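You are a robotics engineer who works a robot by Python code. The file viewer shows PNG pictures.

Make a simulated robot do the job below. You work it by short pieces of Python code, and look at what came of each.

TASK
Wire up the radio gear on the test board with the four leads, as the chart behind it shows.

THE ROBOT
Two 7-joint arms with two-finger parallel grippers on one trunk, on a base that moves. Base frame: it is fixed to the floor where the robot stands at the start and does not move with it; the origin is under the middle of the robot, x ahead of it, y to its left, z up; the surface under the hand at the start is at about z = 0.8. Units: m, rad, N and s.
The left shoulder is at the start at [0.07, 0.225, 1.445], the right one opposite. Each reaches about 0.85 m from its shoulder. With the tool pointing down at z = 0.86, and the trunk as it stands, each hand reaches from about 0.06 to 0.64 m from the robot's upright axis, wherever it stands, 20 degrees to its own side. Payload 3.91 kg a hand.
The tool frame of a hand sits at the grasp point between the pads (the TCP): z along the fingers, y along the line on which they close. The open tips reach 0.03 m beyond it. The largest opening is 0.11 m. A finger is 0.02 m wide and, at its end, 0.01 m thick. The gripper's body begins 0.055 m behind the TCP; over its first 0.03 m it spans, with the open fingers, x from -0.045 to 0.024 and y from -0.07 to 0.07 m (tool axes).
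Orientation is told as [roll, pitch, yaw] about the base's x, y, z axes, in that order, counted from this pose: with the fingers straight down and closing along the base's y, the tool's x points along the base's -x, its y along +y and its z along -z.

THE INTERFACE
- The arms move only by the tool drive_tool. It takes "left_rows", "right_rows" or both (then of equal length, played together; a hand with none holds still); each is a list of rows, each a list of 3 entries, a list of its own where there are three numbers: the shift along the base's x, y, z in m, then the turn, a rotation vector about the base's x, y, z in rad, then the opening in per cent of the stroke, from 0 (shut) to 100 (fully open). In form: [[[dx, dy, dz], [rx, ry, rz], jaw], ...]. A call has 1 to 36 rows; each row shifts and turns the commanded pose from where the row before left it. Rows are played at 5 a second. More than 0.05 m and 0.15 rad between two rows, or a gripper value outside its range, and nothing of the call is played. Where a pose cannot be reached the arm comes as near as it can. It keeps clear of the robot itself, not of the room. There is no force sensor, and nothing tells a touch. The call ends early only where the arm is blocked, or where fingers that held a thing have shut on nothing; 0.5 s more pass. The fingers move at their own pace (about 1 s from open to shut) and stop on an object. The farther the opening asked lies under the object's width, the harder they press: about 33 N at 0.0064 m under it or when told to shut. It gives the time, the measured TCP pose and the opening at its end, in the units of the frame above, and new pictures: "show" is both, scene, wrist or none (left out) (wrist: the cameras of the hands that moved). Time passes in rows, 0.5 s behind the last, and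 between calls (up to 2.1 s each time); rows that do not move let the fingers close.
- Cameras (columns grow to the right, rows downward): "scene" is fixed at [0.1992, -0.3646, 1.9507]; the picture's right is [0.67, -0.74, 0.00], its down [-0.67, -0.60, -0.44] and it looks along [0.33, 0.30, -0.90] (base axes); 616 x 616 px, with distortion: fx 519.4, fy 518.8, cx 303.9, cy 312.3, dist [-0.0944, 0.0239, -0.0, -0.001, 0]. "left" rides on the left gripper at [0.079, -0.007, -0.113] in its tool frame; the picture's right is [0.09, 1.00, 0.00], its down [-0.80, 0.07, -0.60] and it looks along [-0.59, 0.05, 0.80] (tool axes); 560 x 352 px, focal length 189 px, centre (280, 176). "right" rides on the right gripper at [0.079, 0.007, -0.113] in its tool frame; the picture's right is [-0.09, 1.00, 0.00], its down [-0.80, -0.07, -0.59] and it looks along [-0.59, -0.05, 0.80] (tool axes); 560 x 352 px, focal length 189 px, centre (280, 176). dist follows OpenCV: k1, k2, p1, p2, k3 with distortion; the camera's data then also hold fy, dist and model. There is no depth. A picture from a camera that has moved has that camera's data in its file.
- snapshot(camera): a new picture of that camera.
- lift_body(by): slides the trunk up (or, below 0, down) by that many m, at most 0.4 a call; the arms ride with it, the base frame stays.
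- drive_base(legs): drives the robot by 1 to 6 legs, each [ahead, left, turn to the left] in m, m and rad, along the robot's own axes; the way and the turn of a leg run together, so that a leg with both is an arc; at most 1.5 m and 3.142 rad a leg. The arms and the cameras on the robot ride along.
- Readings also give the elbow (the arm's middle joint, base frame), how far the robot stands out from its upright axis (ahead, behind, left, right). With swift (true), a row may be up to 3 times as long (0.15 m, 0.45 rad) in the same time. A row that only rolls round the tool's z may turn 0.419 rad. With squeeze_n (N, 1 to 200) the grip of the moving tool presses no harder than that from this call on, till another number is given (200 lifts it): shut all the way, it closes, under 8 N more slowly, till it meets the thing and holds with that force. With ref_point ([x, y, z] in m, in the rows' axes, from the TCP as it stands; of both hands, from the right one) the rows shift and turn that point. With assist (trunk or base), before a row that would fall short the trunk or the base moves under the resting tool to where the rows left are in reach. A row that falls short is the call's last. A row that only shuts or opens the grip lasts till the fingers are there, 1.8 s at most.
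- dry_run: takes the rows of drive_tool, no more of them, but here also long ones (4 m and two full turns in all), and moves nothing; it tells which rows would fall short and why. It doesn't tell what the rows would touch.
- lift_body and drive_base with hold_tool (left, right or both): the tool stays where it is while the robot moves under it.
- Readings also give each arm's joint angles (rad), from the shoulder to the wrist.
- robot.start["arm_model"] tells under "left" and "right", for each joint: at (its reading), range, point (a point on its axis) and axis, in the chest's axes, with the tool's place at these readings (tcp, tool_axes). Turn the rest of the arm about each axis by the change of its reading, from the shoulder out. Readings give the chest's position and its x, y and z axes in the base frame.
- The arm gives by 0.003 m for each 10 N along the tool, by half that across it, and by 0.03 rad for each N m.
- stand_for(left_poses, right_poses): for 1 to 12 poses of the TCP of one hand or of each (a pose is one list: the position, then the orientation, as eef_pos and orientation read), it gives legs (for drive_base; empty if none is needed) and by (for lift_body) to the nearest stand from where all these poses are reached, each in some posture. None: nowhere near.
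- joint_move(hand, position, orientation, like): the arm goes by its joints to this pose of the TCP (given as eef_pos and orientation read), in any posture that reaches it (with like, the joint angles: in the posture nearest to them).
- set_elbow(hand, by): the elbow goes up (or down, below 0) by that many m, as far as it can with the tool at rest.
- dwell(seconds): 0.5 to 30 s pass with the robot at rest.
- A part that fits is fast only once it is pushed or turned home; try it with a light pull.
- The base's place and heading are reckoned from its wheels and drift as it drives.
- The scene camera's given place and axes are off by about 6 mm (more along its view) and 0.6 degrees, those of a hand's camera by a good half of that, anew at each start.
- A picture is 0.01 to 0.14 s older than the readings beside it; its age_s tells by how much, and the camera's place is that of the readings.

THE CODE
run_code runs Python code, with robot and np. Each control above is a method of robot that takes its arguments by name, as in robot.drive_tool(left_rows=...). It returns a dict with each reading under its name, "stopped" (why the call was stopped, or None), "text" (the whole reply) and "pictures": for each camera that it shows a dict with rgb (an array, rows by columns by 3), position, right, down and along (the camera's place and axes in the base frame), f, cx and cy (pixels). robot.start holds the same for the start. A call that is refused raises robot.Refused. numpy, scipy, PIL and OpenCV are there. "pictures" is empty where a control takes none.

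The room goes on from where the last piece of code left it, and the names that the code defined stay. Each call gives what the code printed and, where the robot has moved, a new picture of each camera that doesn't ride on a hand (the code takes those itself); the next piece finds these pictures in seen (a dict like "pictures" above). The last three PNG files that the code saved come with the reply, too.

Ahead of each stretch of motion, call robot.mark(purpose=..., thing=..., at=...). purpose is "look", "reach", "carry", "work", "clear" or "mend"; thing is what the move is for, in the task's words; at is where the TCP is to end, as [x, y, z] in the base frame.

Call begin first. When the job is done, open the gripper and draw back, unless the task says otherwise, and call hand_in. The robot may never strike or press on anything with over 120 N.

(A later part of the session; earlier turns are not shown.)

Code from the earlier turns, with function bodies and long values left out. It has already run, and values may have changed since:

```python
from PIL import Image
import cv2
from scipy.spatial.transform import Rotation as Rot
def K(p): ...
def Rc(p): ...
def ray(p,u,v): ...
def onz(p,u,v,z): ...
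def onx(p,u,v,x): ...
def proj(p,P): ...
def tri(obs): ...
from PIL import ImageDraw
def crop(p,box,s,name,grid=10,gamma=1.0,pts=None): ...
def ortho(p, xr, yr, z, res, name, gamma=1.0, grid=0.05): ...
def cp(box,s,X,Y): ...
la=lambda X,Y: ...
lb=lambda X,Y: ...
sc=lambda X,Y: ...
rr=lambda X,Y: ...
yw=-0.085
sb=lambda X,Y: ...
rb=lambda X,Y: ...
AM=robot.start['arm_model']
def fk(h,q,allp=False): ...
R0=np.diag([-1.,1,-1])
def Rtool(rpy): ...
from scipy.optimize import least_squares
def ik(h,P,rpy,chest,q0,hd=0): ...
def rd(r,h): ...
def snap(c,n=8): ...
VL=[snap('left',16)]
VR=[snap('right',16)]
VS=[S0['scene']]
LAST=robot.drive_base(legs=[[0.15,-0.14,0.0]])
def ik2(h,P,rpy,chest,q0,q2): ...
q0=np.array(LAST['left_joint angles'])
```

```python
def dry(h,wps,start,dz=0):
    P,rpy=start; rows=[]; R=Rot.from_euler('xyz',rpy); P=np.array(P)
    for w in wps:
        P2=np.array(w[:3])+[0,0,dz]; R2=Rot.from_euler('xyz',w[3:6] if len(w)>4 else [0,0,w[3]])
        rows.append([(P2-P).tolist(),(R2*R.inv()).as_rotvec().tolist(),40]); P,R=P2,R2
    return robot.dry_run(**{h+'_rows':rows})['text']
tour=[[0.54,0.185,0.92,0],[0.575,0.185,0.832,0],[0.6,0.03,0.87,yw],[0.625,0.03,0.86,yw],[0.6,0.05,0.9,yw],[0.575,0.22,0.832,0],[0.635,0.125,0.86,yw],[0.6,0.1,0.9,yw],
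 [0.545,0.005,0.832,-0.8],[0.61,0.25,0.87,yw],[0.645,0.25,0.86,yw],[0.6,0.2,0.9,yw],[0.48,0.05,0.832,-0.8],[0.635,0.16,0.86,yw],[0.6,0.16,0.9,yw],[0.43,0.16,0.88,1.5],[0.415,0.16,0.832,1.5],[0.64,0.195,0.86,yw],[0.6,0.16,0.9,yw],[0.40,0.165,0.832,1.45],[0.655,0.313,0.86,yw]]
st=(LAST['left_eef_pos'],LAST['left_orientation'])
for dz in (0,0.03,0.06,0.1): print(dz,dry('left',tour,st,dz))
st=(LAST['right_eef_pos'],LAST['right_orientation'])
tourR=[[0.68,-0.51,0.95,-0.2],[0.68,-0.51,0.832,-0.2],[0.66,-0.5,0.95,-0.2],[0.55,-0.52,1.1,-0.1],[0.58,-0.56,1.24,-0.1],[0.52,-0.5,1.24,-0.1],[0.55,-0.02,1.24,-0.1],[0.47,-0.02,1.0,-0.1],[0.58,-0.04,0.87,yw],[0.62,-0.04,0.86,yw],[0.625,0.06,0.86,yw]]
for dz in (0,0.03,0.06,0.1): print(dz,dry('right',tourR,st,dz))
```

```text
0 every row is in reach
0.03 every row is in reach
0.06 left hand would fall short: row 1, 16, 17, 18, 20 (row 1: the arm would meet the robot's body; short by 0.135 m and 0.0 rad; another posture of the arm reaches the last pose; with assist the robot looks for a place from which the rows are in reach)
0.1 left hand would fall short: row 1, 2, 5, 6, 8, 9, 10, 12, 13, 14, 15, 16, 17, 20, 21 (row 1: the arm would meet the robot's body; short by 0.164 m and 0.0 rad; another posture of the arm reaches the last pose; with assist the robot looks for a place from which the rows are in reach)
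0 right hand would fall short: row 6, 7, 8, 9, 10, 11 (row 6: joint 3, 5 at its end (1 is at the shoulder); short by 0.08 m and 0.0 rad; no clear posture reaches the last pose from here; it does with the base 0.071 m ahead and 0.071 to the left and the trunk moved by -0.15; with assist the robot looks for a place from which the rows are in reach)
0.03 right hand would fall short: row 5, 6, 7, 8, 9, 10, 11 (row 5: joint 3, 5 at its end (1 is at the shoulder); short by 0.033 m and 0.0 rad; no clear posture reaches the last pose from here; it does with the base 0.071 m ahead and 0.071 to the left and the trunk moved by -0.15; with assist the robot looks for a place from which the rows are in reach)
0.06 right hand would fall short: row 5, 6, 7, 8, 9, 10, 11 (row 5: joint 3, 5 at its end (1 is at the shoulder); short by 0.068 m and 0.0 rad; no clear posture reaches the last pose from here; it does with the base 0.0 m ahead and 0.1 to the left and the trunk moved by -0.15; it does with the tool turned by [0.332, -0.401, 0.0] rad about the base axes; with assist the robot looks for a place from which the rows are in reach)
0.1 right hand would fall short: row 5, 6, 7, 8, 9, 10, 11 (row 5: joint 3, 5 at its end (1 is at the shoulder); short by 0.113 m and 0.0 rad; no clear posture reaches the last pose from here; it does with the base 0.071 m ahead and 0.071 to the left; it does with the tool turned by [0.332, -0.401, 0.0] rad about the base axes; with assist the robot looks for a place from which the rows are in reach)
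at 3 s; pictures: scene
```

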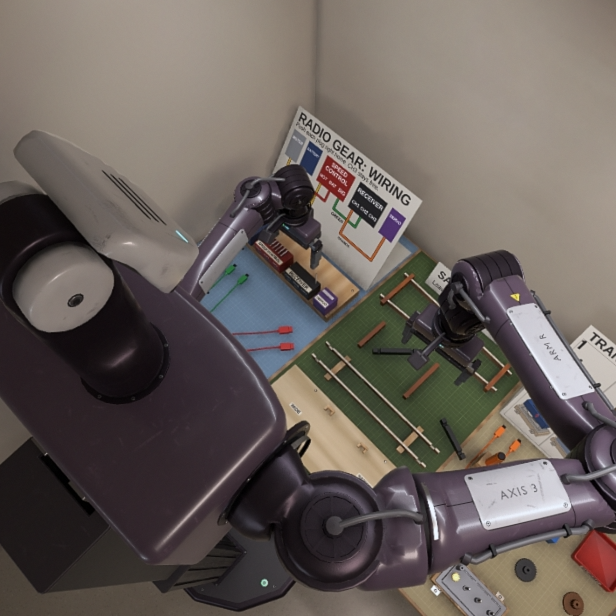

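```python
from scipy.interpolate import PchipInterpolator, CubicSpline
CMD={'left':[np.array([0.6595,0.0705,0.9979]),Rot.from_euler('xyz',[0.0,0.002,0.001]),100.],'right':[np.array([0.6103,-0.32,1.095]),Rot.from_euler('xyz',[0,0.002,0.001]),100.]}
def plan(h,wps,jaw=None,v=0.13,w=0.5,minrows=2,jaw_from=0.0,jaw_to=0.7):
    P0,Ra,j0=CMD[h]
    pts=[np.r_[P0,0,0,0]]
    for x in wps:
        Rb=Rot.from_euler('xyz',x[3:6] if len(x)>4 else [0,0,x[3]]) if len(x)>3 else Rot.from_rotvec(pts[-1][3:])*Ra
        pts.append(np.r_[x[:3],(Rb*Ra.inv()).as_rotvec()])
    pts=np.array(pts); d=np.diff(pts,axis=0)
    seg=np.maximum(np.maximum(np.linalg.norm(d[:,:3],axis=1)/v,np.linalg.norm(d[:,3:],axis=1)/w),1e-3)
    s=np.r_[0,np.cumsum(seg)]; f=PchipInterpolator(s,pts,axis=0)
    n=max(minrows,int(np.ceil(s[-1]*5))+1)
    while True:
        wt=np.minimum(1,np.minimum(np.arange(n)+.8,n-.2-np.arange(n))/2.3); tt=np.r_[0,np.cumsum(wt)]/wt.sum()
        q=f(tt*s[-1]); rows=[]; ok=True
        for i in range(n):
            dp=q[i+1,:3]-q[i,:3]; dr=(Rot.from_rotvec(q[i+1,3:])*Rot.from_rotvec(q[i,3:]).inv()).as_rotvec()
            ok&=np.linalg.norm(dp)<0.049 and np.linalg.norm(dr)<0.148
            j=j0 if jaw is None else j0+(jaw-j0)*np.clip(((i+1)/n-jaw_from)/(jaw_to-jaw_from),0,1)
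            rows.append([dp.tolist(),dr.tolist(),float(j)])
        if ok: break
        n+=1
    return rows,[pts[-1,:3].copy(),Rot.from_rotvec(pts[-1,3:])*Ra,j0 if jaw is None else float(jaw)]
def report(h):
    P,o,wd=rd(LAST,h)
    print('t',LAST['time_s'],'cmd',CMD[h][0].round(4),CMD[h][1].as_euler('xyz').round(3),'read',P,o,'w',wd,'stopped',LAST['stopped'])
    print('   q',LAST[h+'_joint angles'],'elbow',LAST[h+'_elbow'],'chest',LAST['chest position'],{k:v for k,v in LAST.items() if k not in robot.start})
def go(h,wps,jaw=None,extra={},**kw):
    global LAST
    rows,end=plan(h,wps,jaw,**kw)
    t=robot.dry_run(**{h+'_rows':rows[:36]})['text']
    if 'every row is in reach' not in t: print('NOT MOVED:',t); raise RuntimeError('reach')
    for i in range(0,len(rows),36): LAST=robot.drive_tool(**{h+'_rows':rows[i:i+36]},**extra)
    CMD[h]=end; report(h)
def grip(h,jaw,**extra):
    global LAST
    LAST=robot.drive_tool(**{h+'_rows':[[[0,0,0],[0,0,0],float(jaw)]]},**extra); CMD[h][2]=float(jaw); report(h)
p=snap('left',16); print(p['position'],p['right'],p['down'],p['along']); VL.append(p); VR.append(snap('right',16))
robot.mark(purpose='reach',thing='green lead plug',at=[0.575,0.185,0.832])
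go('left',[[0.565,0.14,0.935,0]],jaw=35)
p=snap('left',16); VL.append(p); print(p['position'],p['right'],p['down'],p['along'])
crop(p,(0,0,560,260),2.5,'a.png',grid=20); crop(p,(110,100,420,200),5,'b.png',gamma=0.6)
```

```text
[0.5825 0.062  1.1124] [-0.087   0.9962  0.0047] [0.8044 0.0675 0.5903] [ 0.5878  0.0551 -0.8071]
t 5.2 cmd [0.565 0.14  0.935] [ 0.  0. -0.] read [0.5619 0.1414 0.9368] [0.002 0.007 0.   ] w 0.0385 stopped None
   q [-0.075, -0.033, 0.325, 1.663, -0.744, -1.587, 0.417] elbow [0.2181, 0.0824, 1.1434] chest [0.158, -0.1405, 1.4436] {"left joints allow a turn about the tool's z of": [4.014, -4.363]}
[0.4836 0.1351 1.049 ] [-0.0884  0.9961  0.0051] [0.8041 0.0683 0.5906] [ 0.588   0.0563 -0.8069]
at 5 s; pictures: scene, a.png, b.png
```

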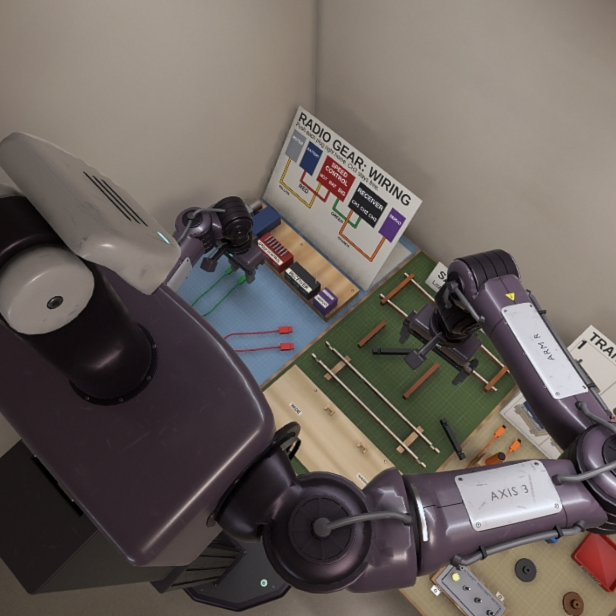

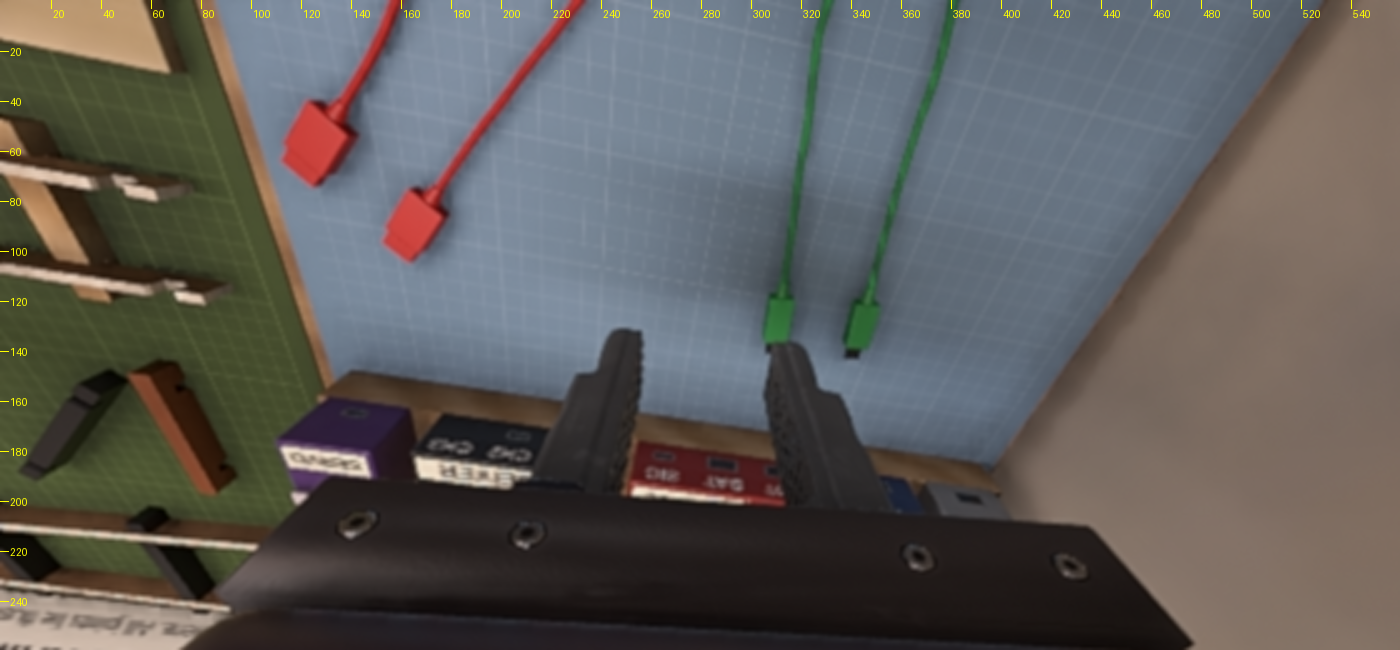

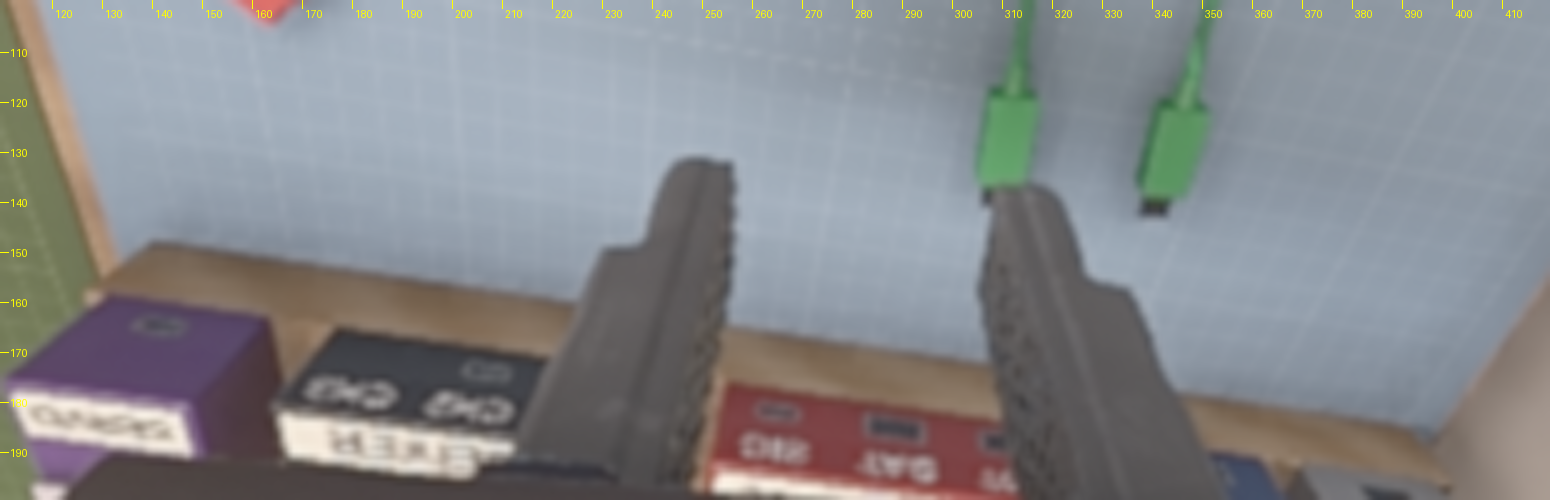

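```python
from scipy.optimize import minimize
from scipy import ndimage as ndi
def matmask(p,kind='blue'):
    a=p['rgbf']; r,g,b=a[...,0],a[...,1],a[...,2]
    if kind=='blue': m=(b>r*1.12)&(b<r*1.75)&(g>r*1.05)&(b>g*1.04)&(b<g*1.33)&(g>62)
    elif kind=='green': m=(g>r*1.08)&(g<r*1.45)&(g>b*1.35)&(g>45)&(g<130)
    elif kind=='tan': m=(r>g*1.05)&(r<g*1.22)&(g>b*1.2)&(g<b*1.5)&(g>100)
    m=ndi.binary_erosion(m,iterations=3,border_value=0)
    return m
def hpimg(p,m,s=2.5):
    l=np.log(p['rgbf'].mean(2)+5)
    lo=ndi.gaussian_filter(l*m,s)/np.maximum(ndi.gaussian_filter(m*1.,s),1e-3)
    return np.clip((l-lo)*m,-.05,.07)
TY=-0.085
def gridfit(p,kind='blue',z0=0.8,aniso=False,g=0.01,maxd=0.42,R_init=None,verbose=True):
    m=matmask(p,kind); hp=hpimg(p,m); v,u=np.nonzero(m); h=hp[v,u]
    d=np.stack([(u-p['cx'])/p['f'],(v-p['cy'])/p['f'],np.ones(len(u))],1)
    Rz=Rot.from_euler('z',-TY).as_matrix(); Rn=Rz@(Rc(p) if R_init is None else R_init); o=Rz@p['position']; H0=o[2]-z0
    D=d@Rn.T; k=(H0/-D[:,2]<maxd)&(D[:,2]<0); d,h=d[k],h[k]
    def XY(x):
        D=d@(Rot.from_rotvec(x[:3]*0.01).as_matrix()@Rn).T; t=(H0+x[3]*0.003)/-D[:,2]
        return D[:,0]*t*(1+(x[4]*0.01 if aniso else 0)),D[:,1]*t
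    def cs(x,n=1):
        X,Y=XY(x); return np.mean(h*np.exp(2j*np.pi*n*X/g)),np.mean(h*np.exp(2j*np.pi*n*Y/g))
    f=lambda x:-sum(abs(c) for c in cs(x))*1000
    rng=np.random.default_rng(0); N=5 if aniso else 4
    c=[np.zeros(N)]+[rng.normal(size=N)*np.array([.8,.8,1,1.5,1])[:N] for i in range(150)]
    c.sort(key=f); best=min((minimize(f,x,method='BFGS') for x in c[:3]),key=lambda s:s.fun); x=best.x
    cx,cy=cs(x); ph=-np.angle([cx,cy])/2/np.pi*g
    mj=cs(x,0.2); phm=-np.angle(mj)/2/np.pi*g*5
    out=dict(rot=x[:3]*0.01,H=H0+x[3]*0.003,ph=ph,phm=phm,o=o,R=Rot.from_rotvec(x[:3]*0.01).as_matrix()@Rn,score=(abs(cx)*1000,abs(cy)*1000),n=len(h))
    if verbose: print('score',np.round(out['score'],2),'n',len(h),'rot',out['rot'].round(4),'zmat',round(o[2]-out['H'],4),'off',((o[:2]-ph)%g).round(4),'major',((o[:2]-phm)%(5*g)).round(4),np.round(np.abs(mj)*1000,2),x[4:] )
    return out
for p in (VL[0],VL[1],VL[3],VL[4]):
    gridfit(p); gridfit(p,aniso=True)
for p in (VR[0],VR[2]): gridfit(p,'green',maxd=0.5); gridfit(p,'blue',maxd=0.5)
p=VL[4]; m=matmask(p); Image.fromarray(np.clip(128+hpimg(p,m)*2500,0,255).astype(np.uint8)).resize((1400,880)).save('a.png')
```

```text
score [3.47 4.01] n 35210 rot [-0.0009 -0.0089  0.0038] zmat 0.8078 off [0.0077 0.002 ] major [0.0388 0.0114] [0.72 0.03] []
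score [3.47 4.  ] n 35210 rot [-0.0008 -0.0093  0.0038] zmat 0.8077 off [0.0078 0.002 ] major [0.0389 0.0115] [0.72 0.03] [-0.04692411]
score [3.46 4.  ] n 35205 rot [-0.001  -0.0085  0.0038] zmat 0.8077 off [0.0076 0.0019] major [0.0385 0.0134] [0.73 0.02] []
score [3.46 4.  ] n 35205 rot [-0.001  -0.0083  0.0037] zmat 0.8077 off [0.0076 0.0019] major [0.0385 0.0133] [0.73 0.02] [0.01914413]
score [3.91 4.1 ] n 24216 rot [-0.0008 -0.0073  0.0043] zmat 0.8086 off [0.0093 0.0088] major [0.049  0.0123] [0.75 0.27] []
score [3.91 4.1 ] n 24216 rot [-0.0008 -0.0073  0.0043] zmat 0.8086 off [0.0093 0.0088] major [0.049  0.0123] [0.75 0.27] [0.00248692]
score [3.17 3.78] n 46844 rot [-0.0051 -0.0061  0.0031] zmat 0.8068 off [0.0097 0.    ] major [0.0432 0.0042] [0.25 0.07] []
score [3.17 3.78] n 46844 rot [-0.005  -0.0055  0.003 ] zmat 0.8068 off [0.0096 0.    ] major [0.0432 0.0042] [0.25 0.07] [0.12780498]
score [3.87 4.5 ] n 1278 rot [0.007  0.0148 0.0081] zmat 0.7956 off [0.0051 0.0032] major [0.0391 0.0374] [1.64 0.66] []
score [2.53 2.12] n 20369 rot [0.002  0.0043 0.0076] zmat 0.7982 off [0.0097 0.001 ] major [0.0404 0.0128] [0.96 0.09] []
score [7.42 7.99] n 7046 rot [-0.0001  0.0076  0.0075] zmat 0.7985 off [0.0009 0.0069] major [0.0026 0.0223] [0.22 0.32] []
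score [2.57 2.65] n 8779 rot [-0.0206 -0.004   0.0031] zmat 0.7824 off [0.0079 0.0054] major [0.006  0.0437] [1.53 0.42] []
at 5 s; pictures: a.png
```

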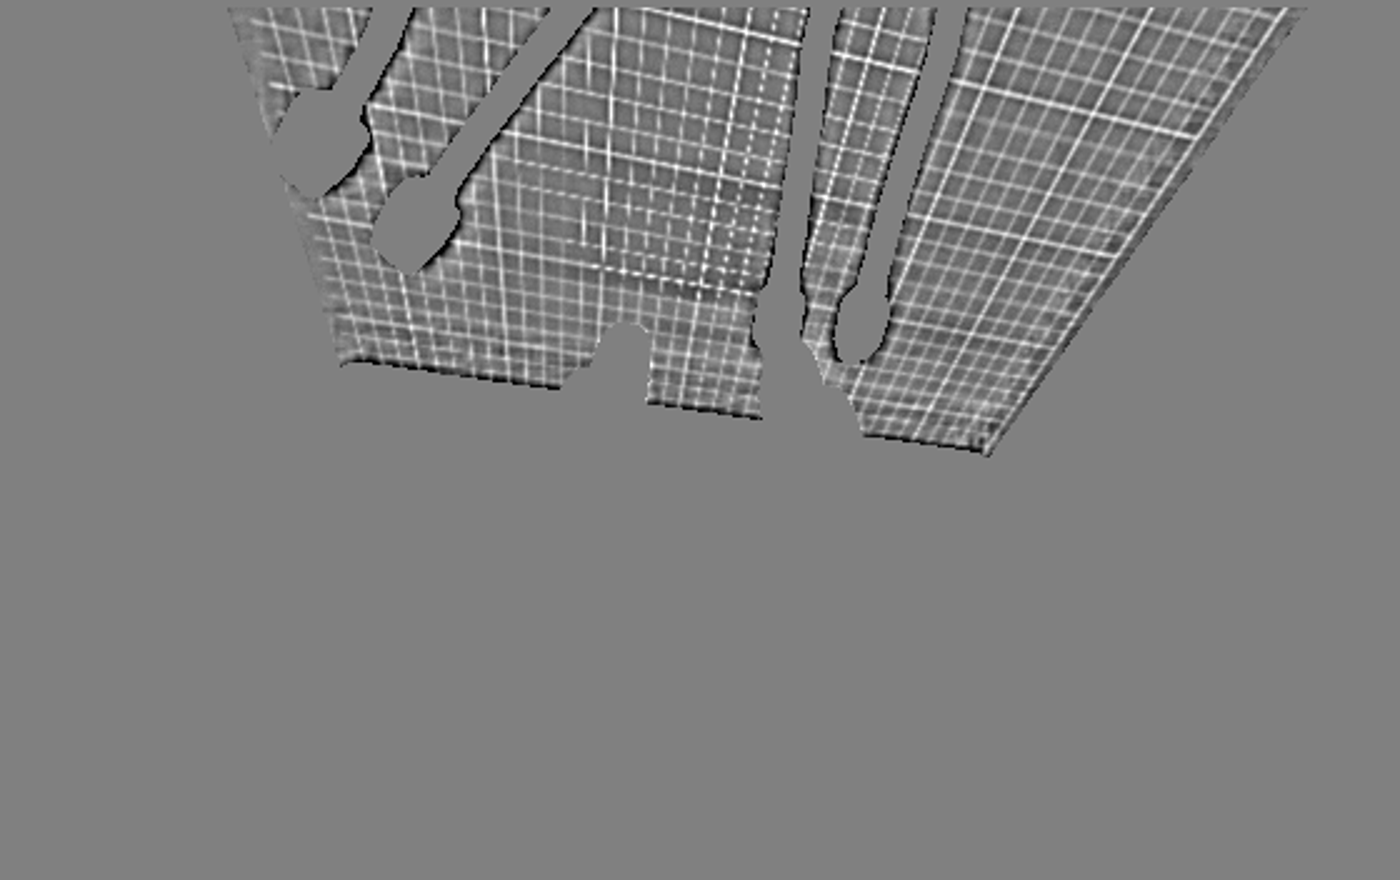

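```python
def montage(items,name,cols=2):
    ims=[crop(p,b,s,'_t.png',grid=5,gamma=g) for p,b,s,g in items]
    W=max(i.width for i in ims);H=max(i.height for i in ims)
    o=Image.new('RGB',(W*cols,H*((len(ims)+cols-1)//cols)))
    for k,i in enumerate(ims): o.paste(i,(k%cols*W,k//cols*H))
    import os; os.remove('_t.png'); o.save(name)
montage([(VL[4],(225,122,275,172),14,.55),(VL[4],(290,125,340,175),14,.55),(VL[0],(170,118,220,168),14,.55),(VL[3],(340,130,390,180),14,.55)],'a.png')
montage([(VR[2],(175,132,225,182),14,.55),(VR[0],(335,122,385,172),14,.55)],'b.png')
```

```text
at 5 s; pictures: a.png, b.png
```

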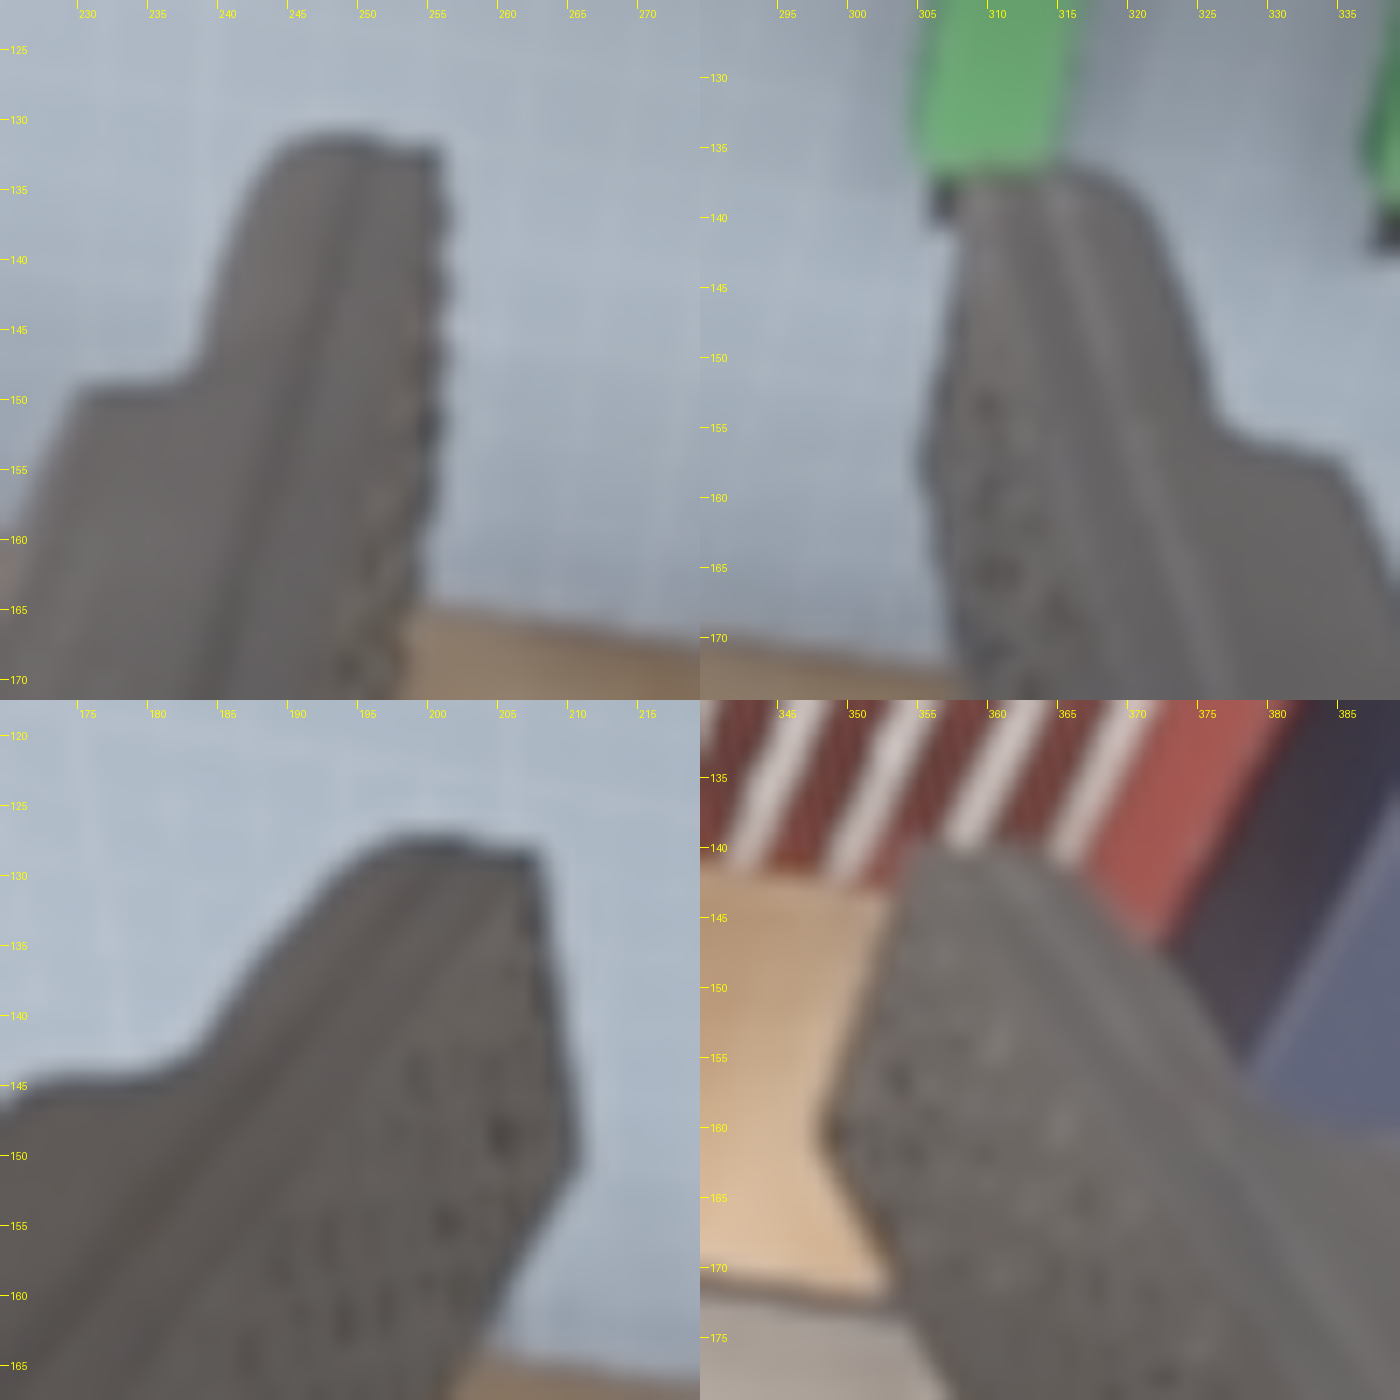

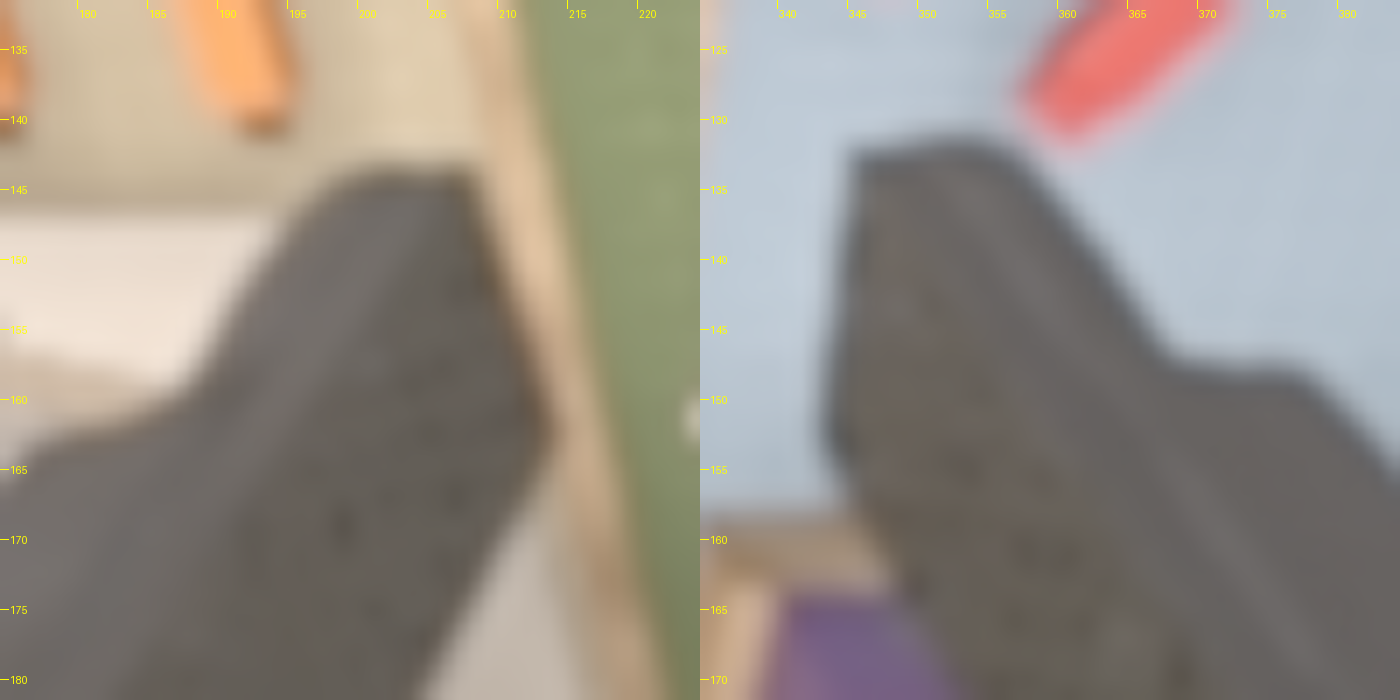

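```python
TY=-0.0885
RzT=Rot.from_euler('z',-TY).as_matrix()   # base -> table frame
def orth(M): U,_,Vt=np.linalg.svd(M); return U@Vt
MN={'left':orth(np.array([[0.0875,0.9962,0.0],[-0.8012,0.0704,-0.5941],[-0.5918,0.052,0.8044]]).T),'right':orth(np.array([[-0.0875,0.9962,0.0],[-0.8012,-0.0704,-0.5941],[-0.5918,-0.052,0.8044]]).T)}
PN={'left':np.array([0.079,-0.007,-0.113]),'right':np.array([0.079,0.007,-0.113])}
TIP=0.028
PT={'left':np.array([0.069,-0.007,TIP-0.134]),'right':np.array([0.0754,0.0077,TIP-0.1413])}  # true camera place in tool axes (as seen with nominal rotation)
DR={'left':np.array([0.002,-0.0075,0.0]),'right':np.array([-0.001,0.006,-0.003])}   # mount rotation error, tool axes
OFF={'left':np.zeros(3),'right':np.zeros(3)}
G=0.01
def loc(p,kind='blue',off=None,verbose=True,maxd=0.42):
    h=p['cam']; Rt=orth(Rc(p))@MN[h].T; E=Rot.from_rotvec(DR[h]).as_matrix()
    tcp=p['position']-Rt@PN[h]
    q=dict(p); q['position']=tcp+Rt@E@PT[h]; Rcam=Rt@E@MN[h]
    o=gridfit(q,kind,R_init=Rcam,verbose=False,g=G,maxd=maxd)
    pred=o['o']+(OFF[h] if off is None else off)
    xy=o['ph']+np.round((pred[:2]-o['ph'])/G)*G
    q['position']=np.r_[xy,0.8+o['H']]; q['right'],q['down'],q['along']=o['R'].T
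    q['Rt']=o['R']@(E@MN[h]).T; q['T']=q['position']-q['Rt']@E@PT[h]
    q['e']=Rot.from_matrix(q['Rt']@R0.T).as_euler('xyz'); q['res']=q['T']-RzT@tcp; q['raw']=p; q['rot']=o['rot']
    if verbose: print('score',np.round(o['score'],1),'TCP(T)',q['T'].round(4),q['e'].round(4),'res',q['res'].round(4),'res2',(q['T']-RzT@p['tcp']).round(4),'rot',o['rot'].round(4))
    return q
A=[loc(p) for p in (VL[0],VL[3],VL[4])]
for q,uv in zip(A,[(286.0,141.5),(408.5,40),(345,129.5)]): print(onz(q,*uv,0.809))
ims=[ortho(q,(0.5,0.75),(-0.05,0.47),0.8,0.0004,'_t.png',gamma=0.7,grid=0.02) for q in A]
for i,n in zip(ims,'abc'): i.save(n+'.png')
```

```text
score [3.5 4. ] TCP(T) [0.4892 0.2529 0.9989] [0.0008 0.0003 0.0891] res [ 0.0041 -0.0043 -0.0002] res2 [ 0.0049 -0.005   0.0004] rot [ 0.0004 -0.0013  0.0003]
score [3.9 4.1] TCP(T) [0.6541 0.1258 0.998 ] [0.0049 0.0053 0.0888] res [ 0.0019 -0.0017 -0.001 ] res2 [ 0.0034 -0.0027  0.0001] rot [0.0006 0.0003 0.0008]
score [3.2 3.8] TCP(T) [0.5489 0.1887 0.9363] [0.0011 0.0066 0.089 ] res [ 0.0017 -0.0031  0.0006] res2 [ 0.0017 -0.0018 -0.0005] rot [-0.0038  0.0016 -0.0004]
[0.5646014  0.27642776 0.809     ]
[0.56207406 0.27518013 0.809     ]
[0.56249183 0.27637261 0.809     ]
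at 5 s; pictures: a.png, b.png, c.png
```

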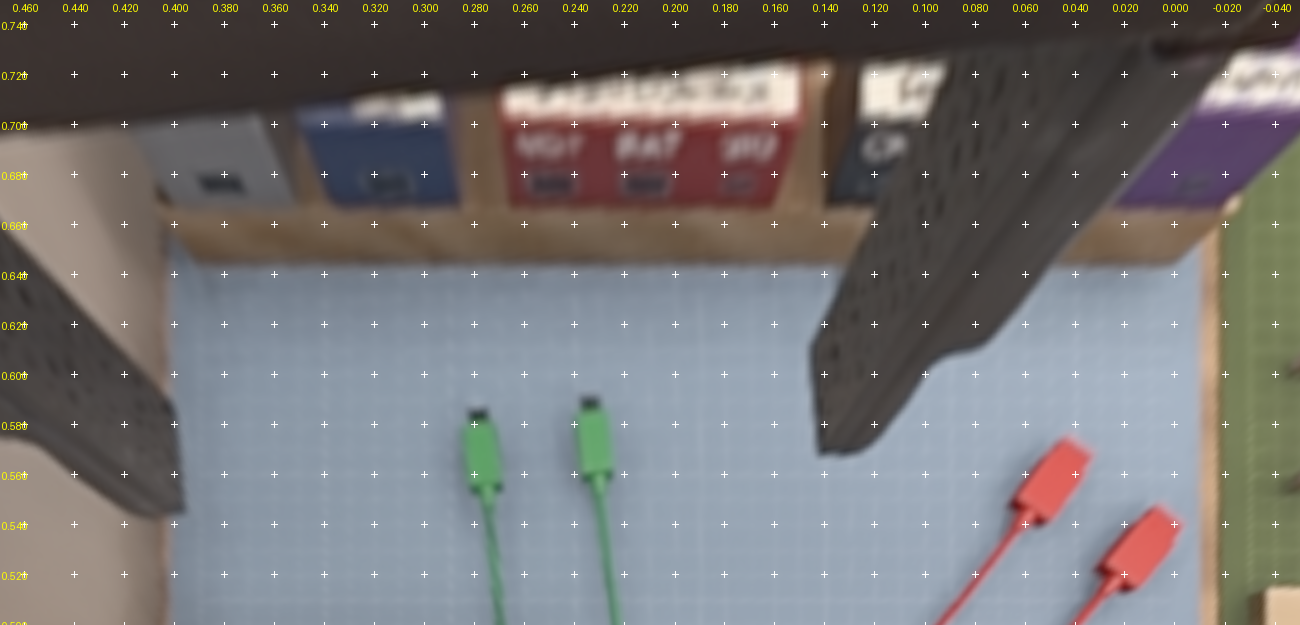

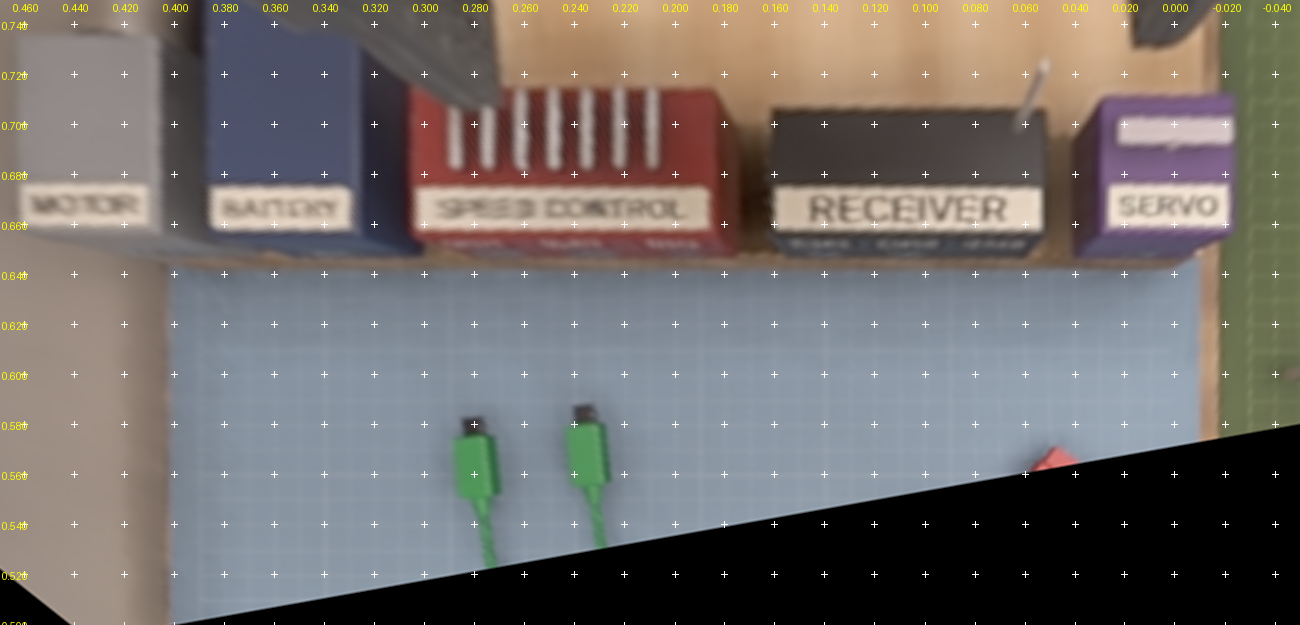

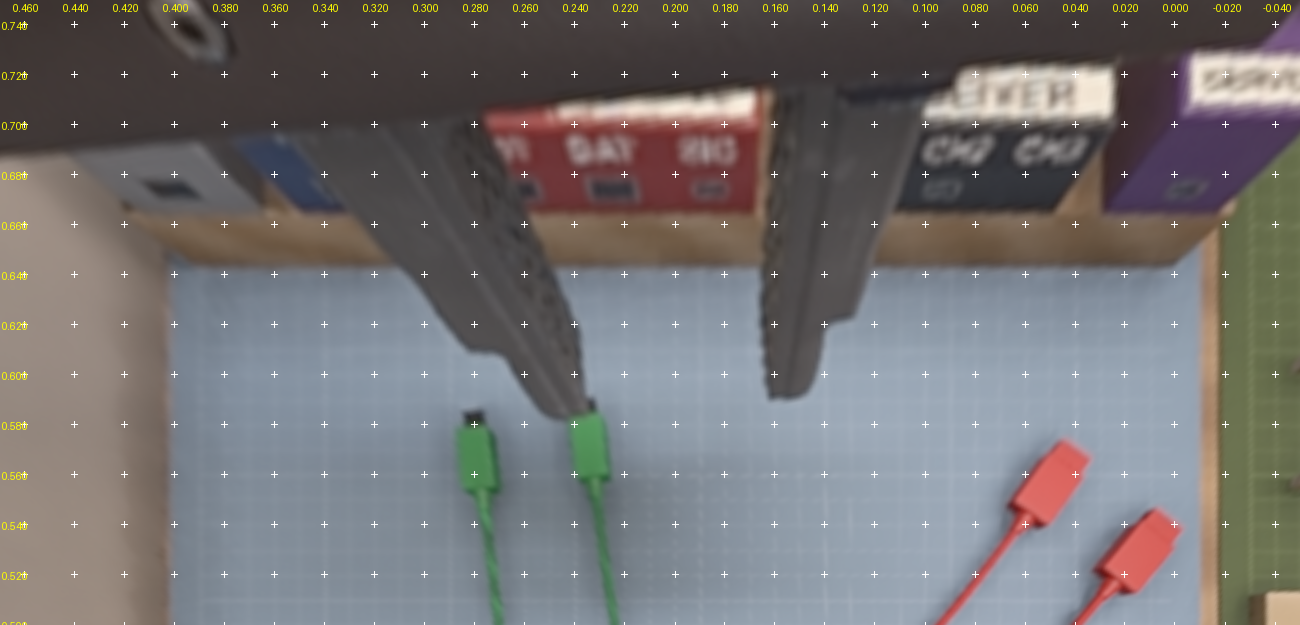

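```python
def sample(p,P):
    sh=P.shape[:-1]; q=(P.reshape(-1,3)-p['position'])@Rc(p)
    u=q[:,0]/q[:,2]*p['f']+p['cx']; v=q[:,1]/q[:,2]*p['f']+p['cy']; u[q[:,2]<0]=-10
    return cv2.remap(p['rgbf'].astype(np.float32),u.reshape(sh).astype(np.float32),v.reshape(sh).astype(np.float32),cv2.INTER_CUBIC)
def face(p,x,yr,zr,res,gamma=0.6,grid=0.01,marks=()):
    ys=np.arange(yr[1],yr[0],-res); zs=np.arange(zr[1],zr[0],-res); Z,Y=np.meshgrid(zs,ys,indexing='ij')
    o=sample(p,np.stack([np.full(Z.shape,x),Y,Z],-1)); o=255*(np.clip(o,0,255)/255)**gamma
    im=Image.fromarray(o.astype(np.uint8)); d=ImageDraw.Draw(im)
    for y in np.arange(np.ceil(yr[0]/grid)*grid,yr[1],grid): U=(yr[1]-y)/res; d.line([U,0,U,6],fill=(255,255,0)); d.text((U-8,7),'%d'%round(y*1000),fill=(255,255,0))
    for z in np.arange(np.ceil(zr[0]/grid)*grid,zr[1],grid): V=(zr[1]-z)/res; d.line([0,V,6,V],fill=(255,255,0)); d.text((8,V-5),'%d'%round(z*1000),fill=(255,255,0))
    for y,z in marks: U=(yr[1]-y)/res;V=(zr[1]-z)/res; d.line([U-4,V,U+4,V],fill=(0,255,255));d.line([U,V-4,U,V+4],fill=(0,255,255))
    return im
def stack(ims,name,cols=1):
    W=max(i.width for i in ims);H=max(i.height for i in ims)
    o=Image.new('RGB',(W*cols,H*((len(ims)+cols-1)//cols)))
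    for k,i in enumerate(ims): o.paste(i,(k%cols*W,k//cols*H))
    o.save(name)
OFF['left']=np.array([0.002,-0.0025,0])
stack([face(q,0.6432,(0.19,0.40),(0.79,0.88),0.00014) for q in (A[0],A[2])],'a.png')
stack([face(q,0.6432,(-0.01,0.20),(0.79,0.88),0.00014) for q in (A[0],A[2])],'b.png')
stack([ortho(q,(0.54,0.595),(0.215,0.295),0.809,0.00011,'/tmp/t.png',gamma=0.7,grid=0.01) for q in A],'c.png',2)
```

```text
at 5 s; pictures: b.png, t.png, c.png
```

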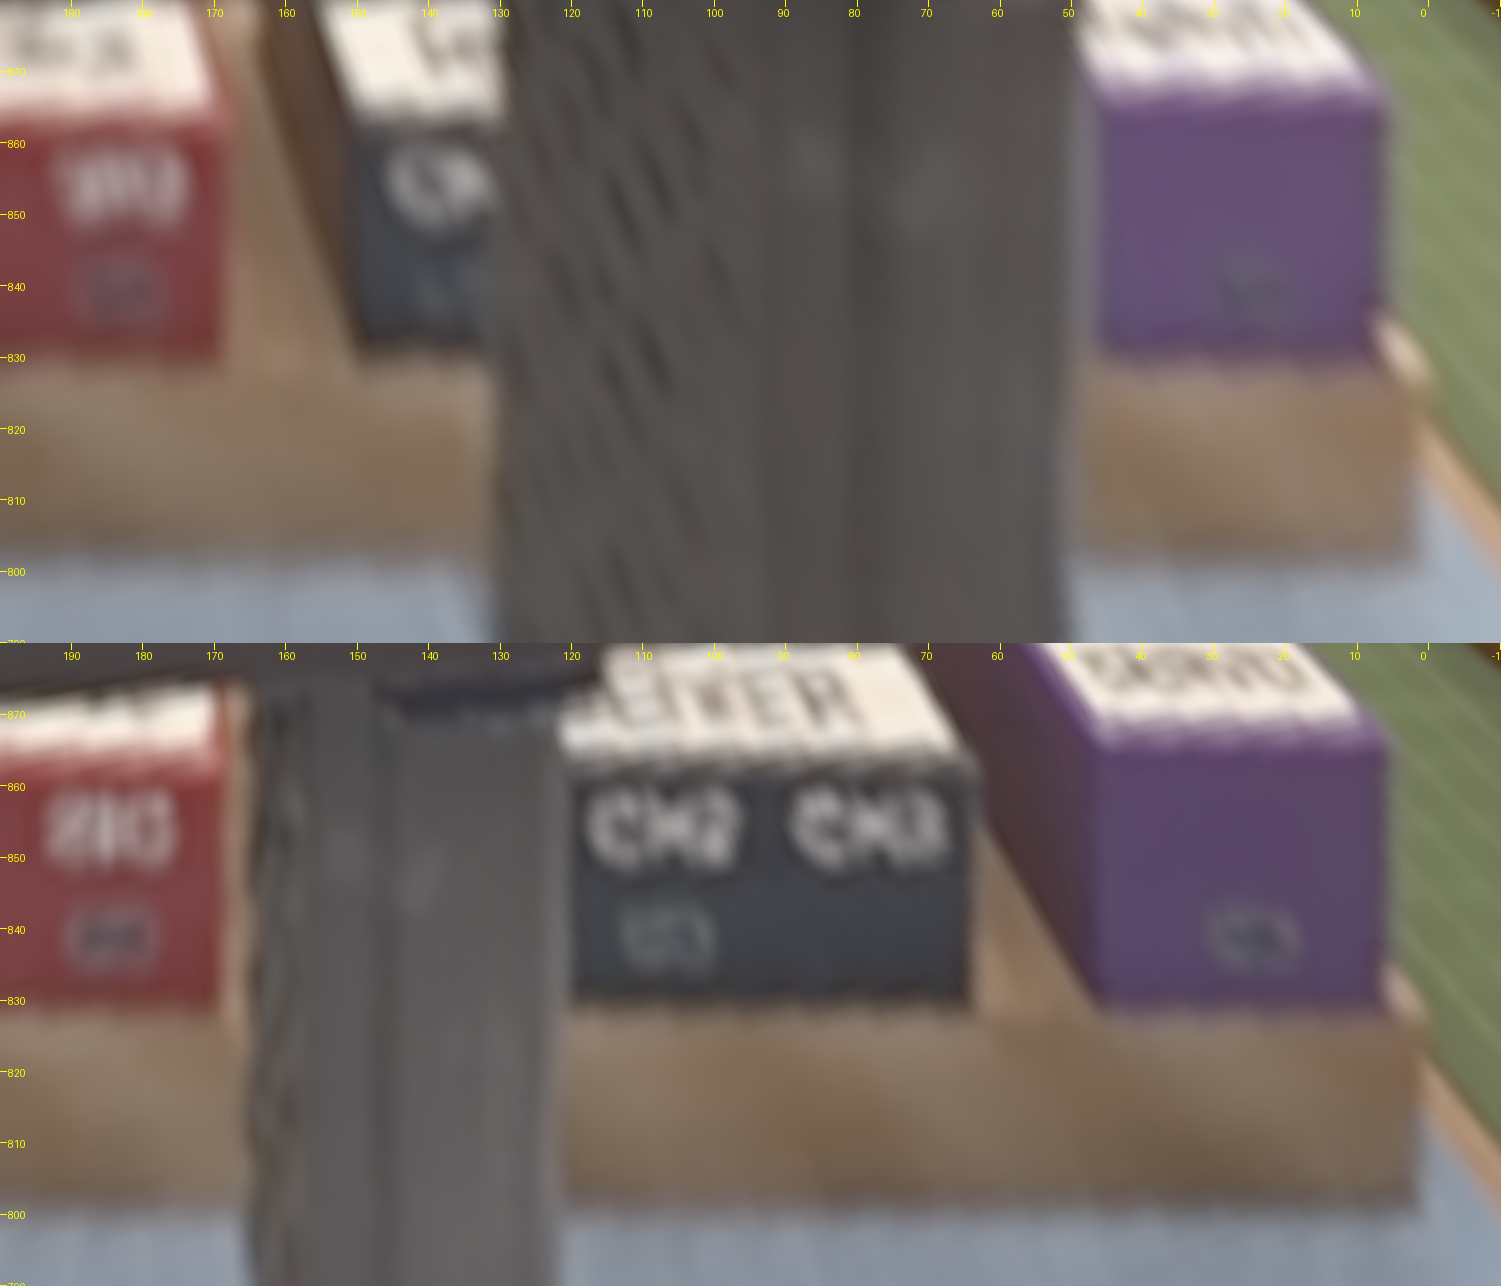

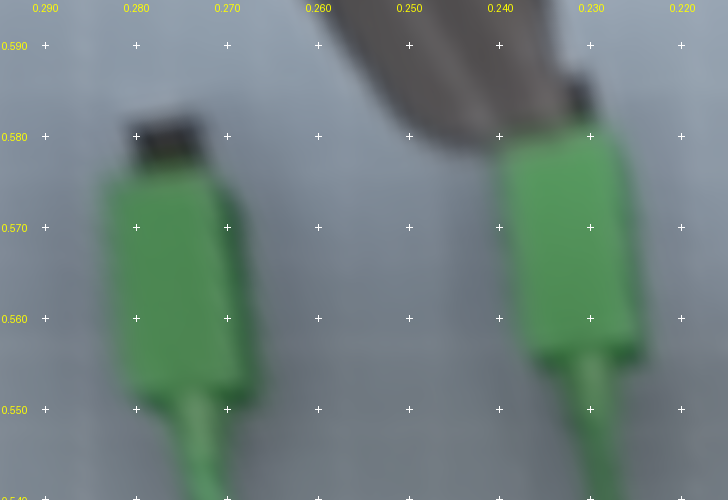

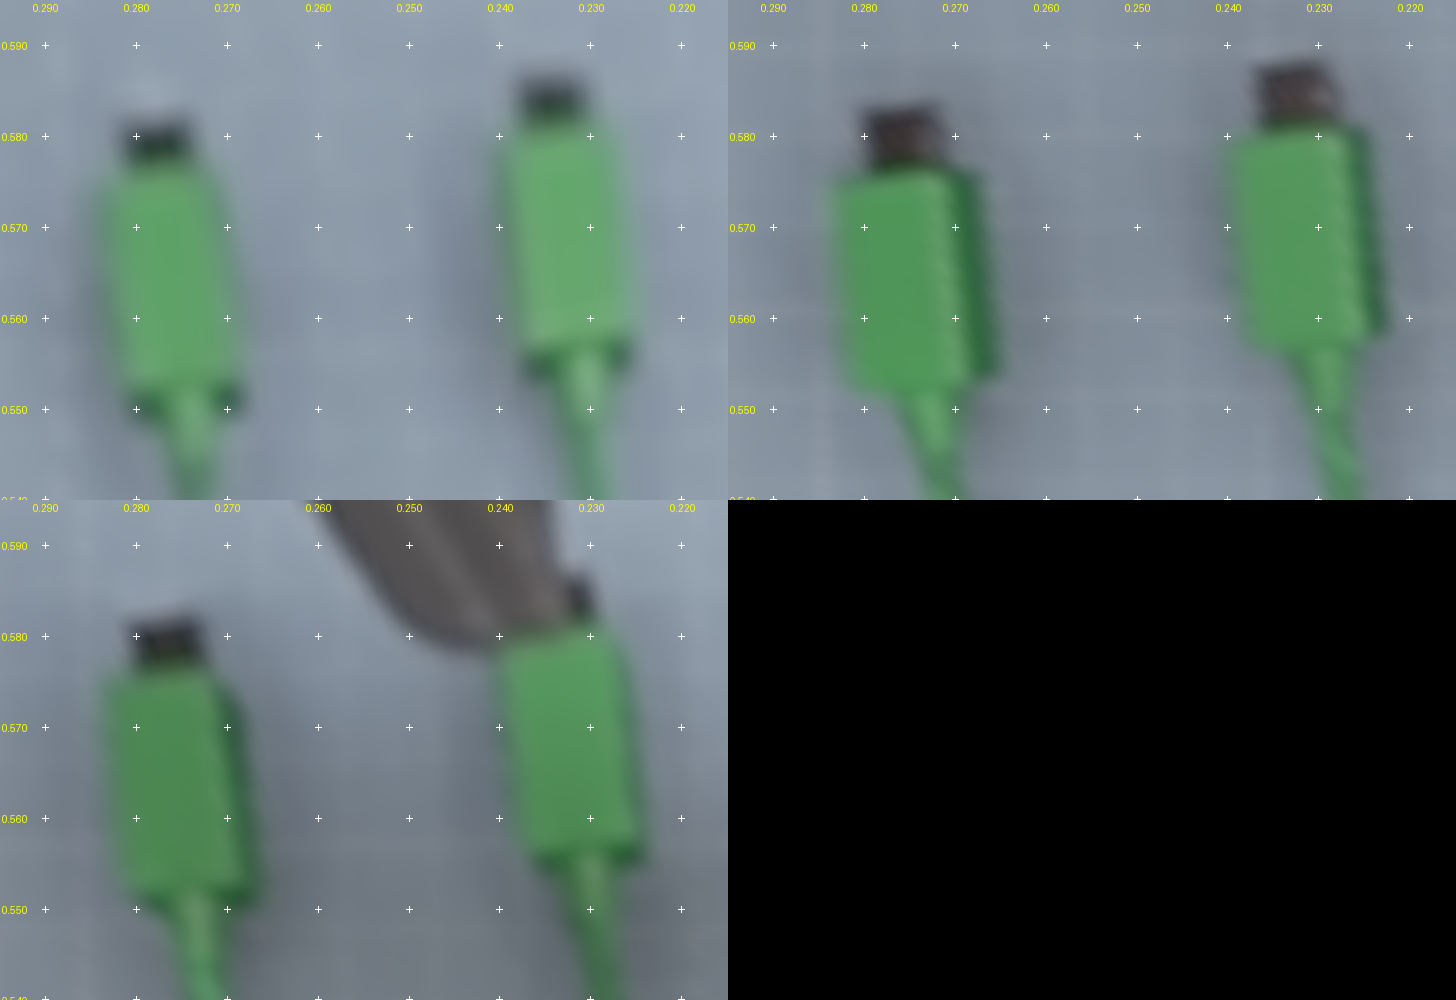

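```python
import io,os
class _N(io.BytesIO):
    name='x.png'
def sync(q):
    h=q['cam']; CMD[h][0]=RzT.T@q['T']; CMD[h][1]=Rot.from_matrix(RzT.T@q['Rt']@R0.T)
def toB(w):
    P=RzT.T@np.array(w[:3],float)
    if len(w)==3: return list(P)
    e=w[3:6] if len(w)>4 else [0,0,w[3]]
    return list(P)+[e[0],e[1],e[2]+TY]
def goT(h,wps,**kw): go(h,[toB(w) for w in wps],**kw)
def cmdT(h): return RzT@CMD[h][0], CMD[h][1].as_euler('xyz')-[0,0,TY]
def look(h,n=12,do_sync=True,**kw):
    q=loc(snap(h,n),**kw); A.append(q)
    if do_sync: sync(q)
    return q
def top(q,c,z,half=0.03,res=0.0001,gamma=0.7,grid=0.01): return ortho(q,(c[0]-half,c[0]+half),(c[1]-half,c[1]+half),z,res,_N(),gamma=gamma,grid=grid)
sync(A[2])
gp=np.array([0.5685-0.002,0.2325-0.0002])
robot.mark(purpose='reach',thing='green lead plug',at=toB([*gp,0.829]))
goT('left',[[0.560,0.222,0.89,0.10],[*gp,0.846,0.10]],jaw=26)
q=look('left')
crop(q,(0,0,560,260),2.5,'a.png',grid=20)
stack([top(q,gp,0.809),top(q,gp,0.808)],'b.png',2)
```

```text
t 6.6 cmd [0.5848 0.1813 0.846 ] [0.    0.    0.012] read [0.5825 0.1854 0.8471] [ 0.001 -0.003  0.009] w 0.0284 stopped None
   q [0.023, 0.182, 0.194, 1.258, -0.599, -1.258, 0.386] elbow [0.2511, 0.1435, 1.1524] chest [0.1581, -0.1395, 1.446] {"left joints allow a turn about the tool's z of": [5.411, -2.793]}
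score [2.2 2.6] TCP(T) [0.5669 0.2343 0.8462] [0.0001 0.0017 0.098 ] res [ 0.0018 -0.0039  0.    ] res2 [ 0.0031 -0.0019 -0.0009] rot [-0.0021  0.0053  0.0014]
at 7 s; pictures: scene, a.png, b.png
```

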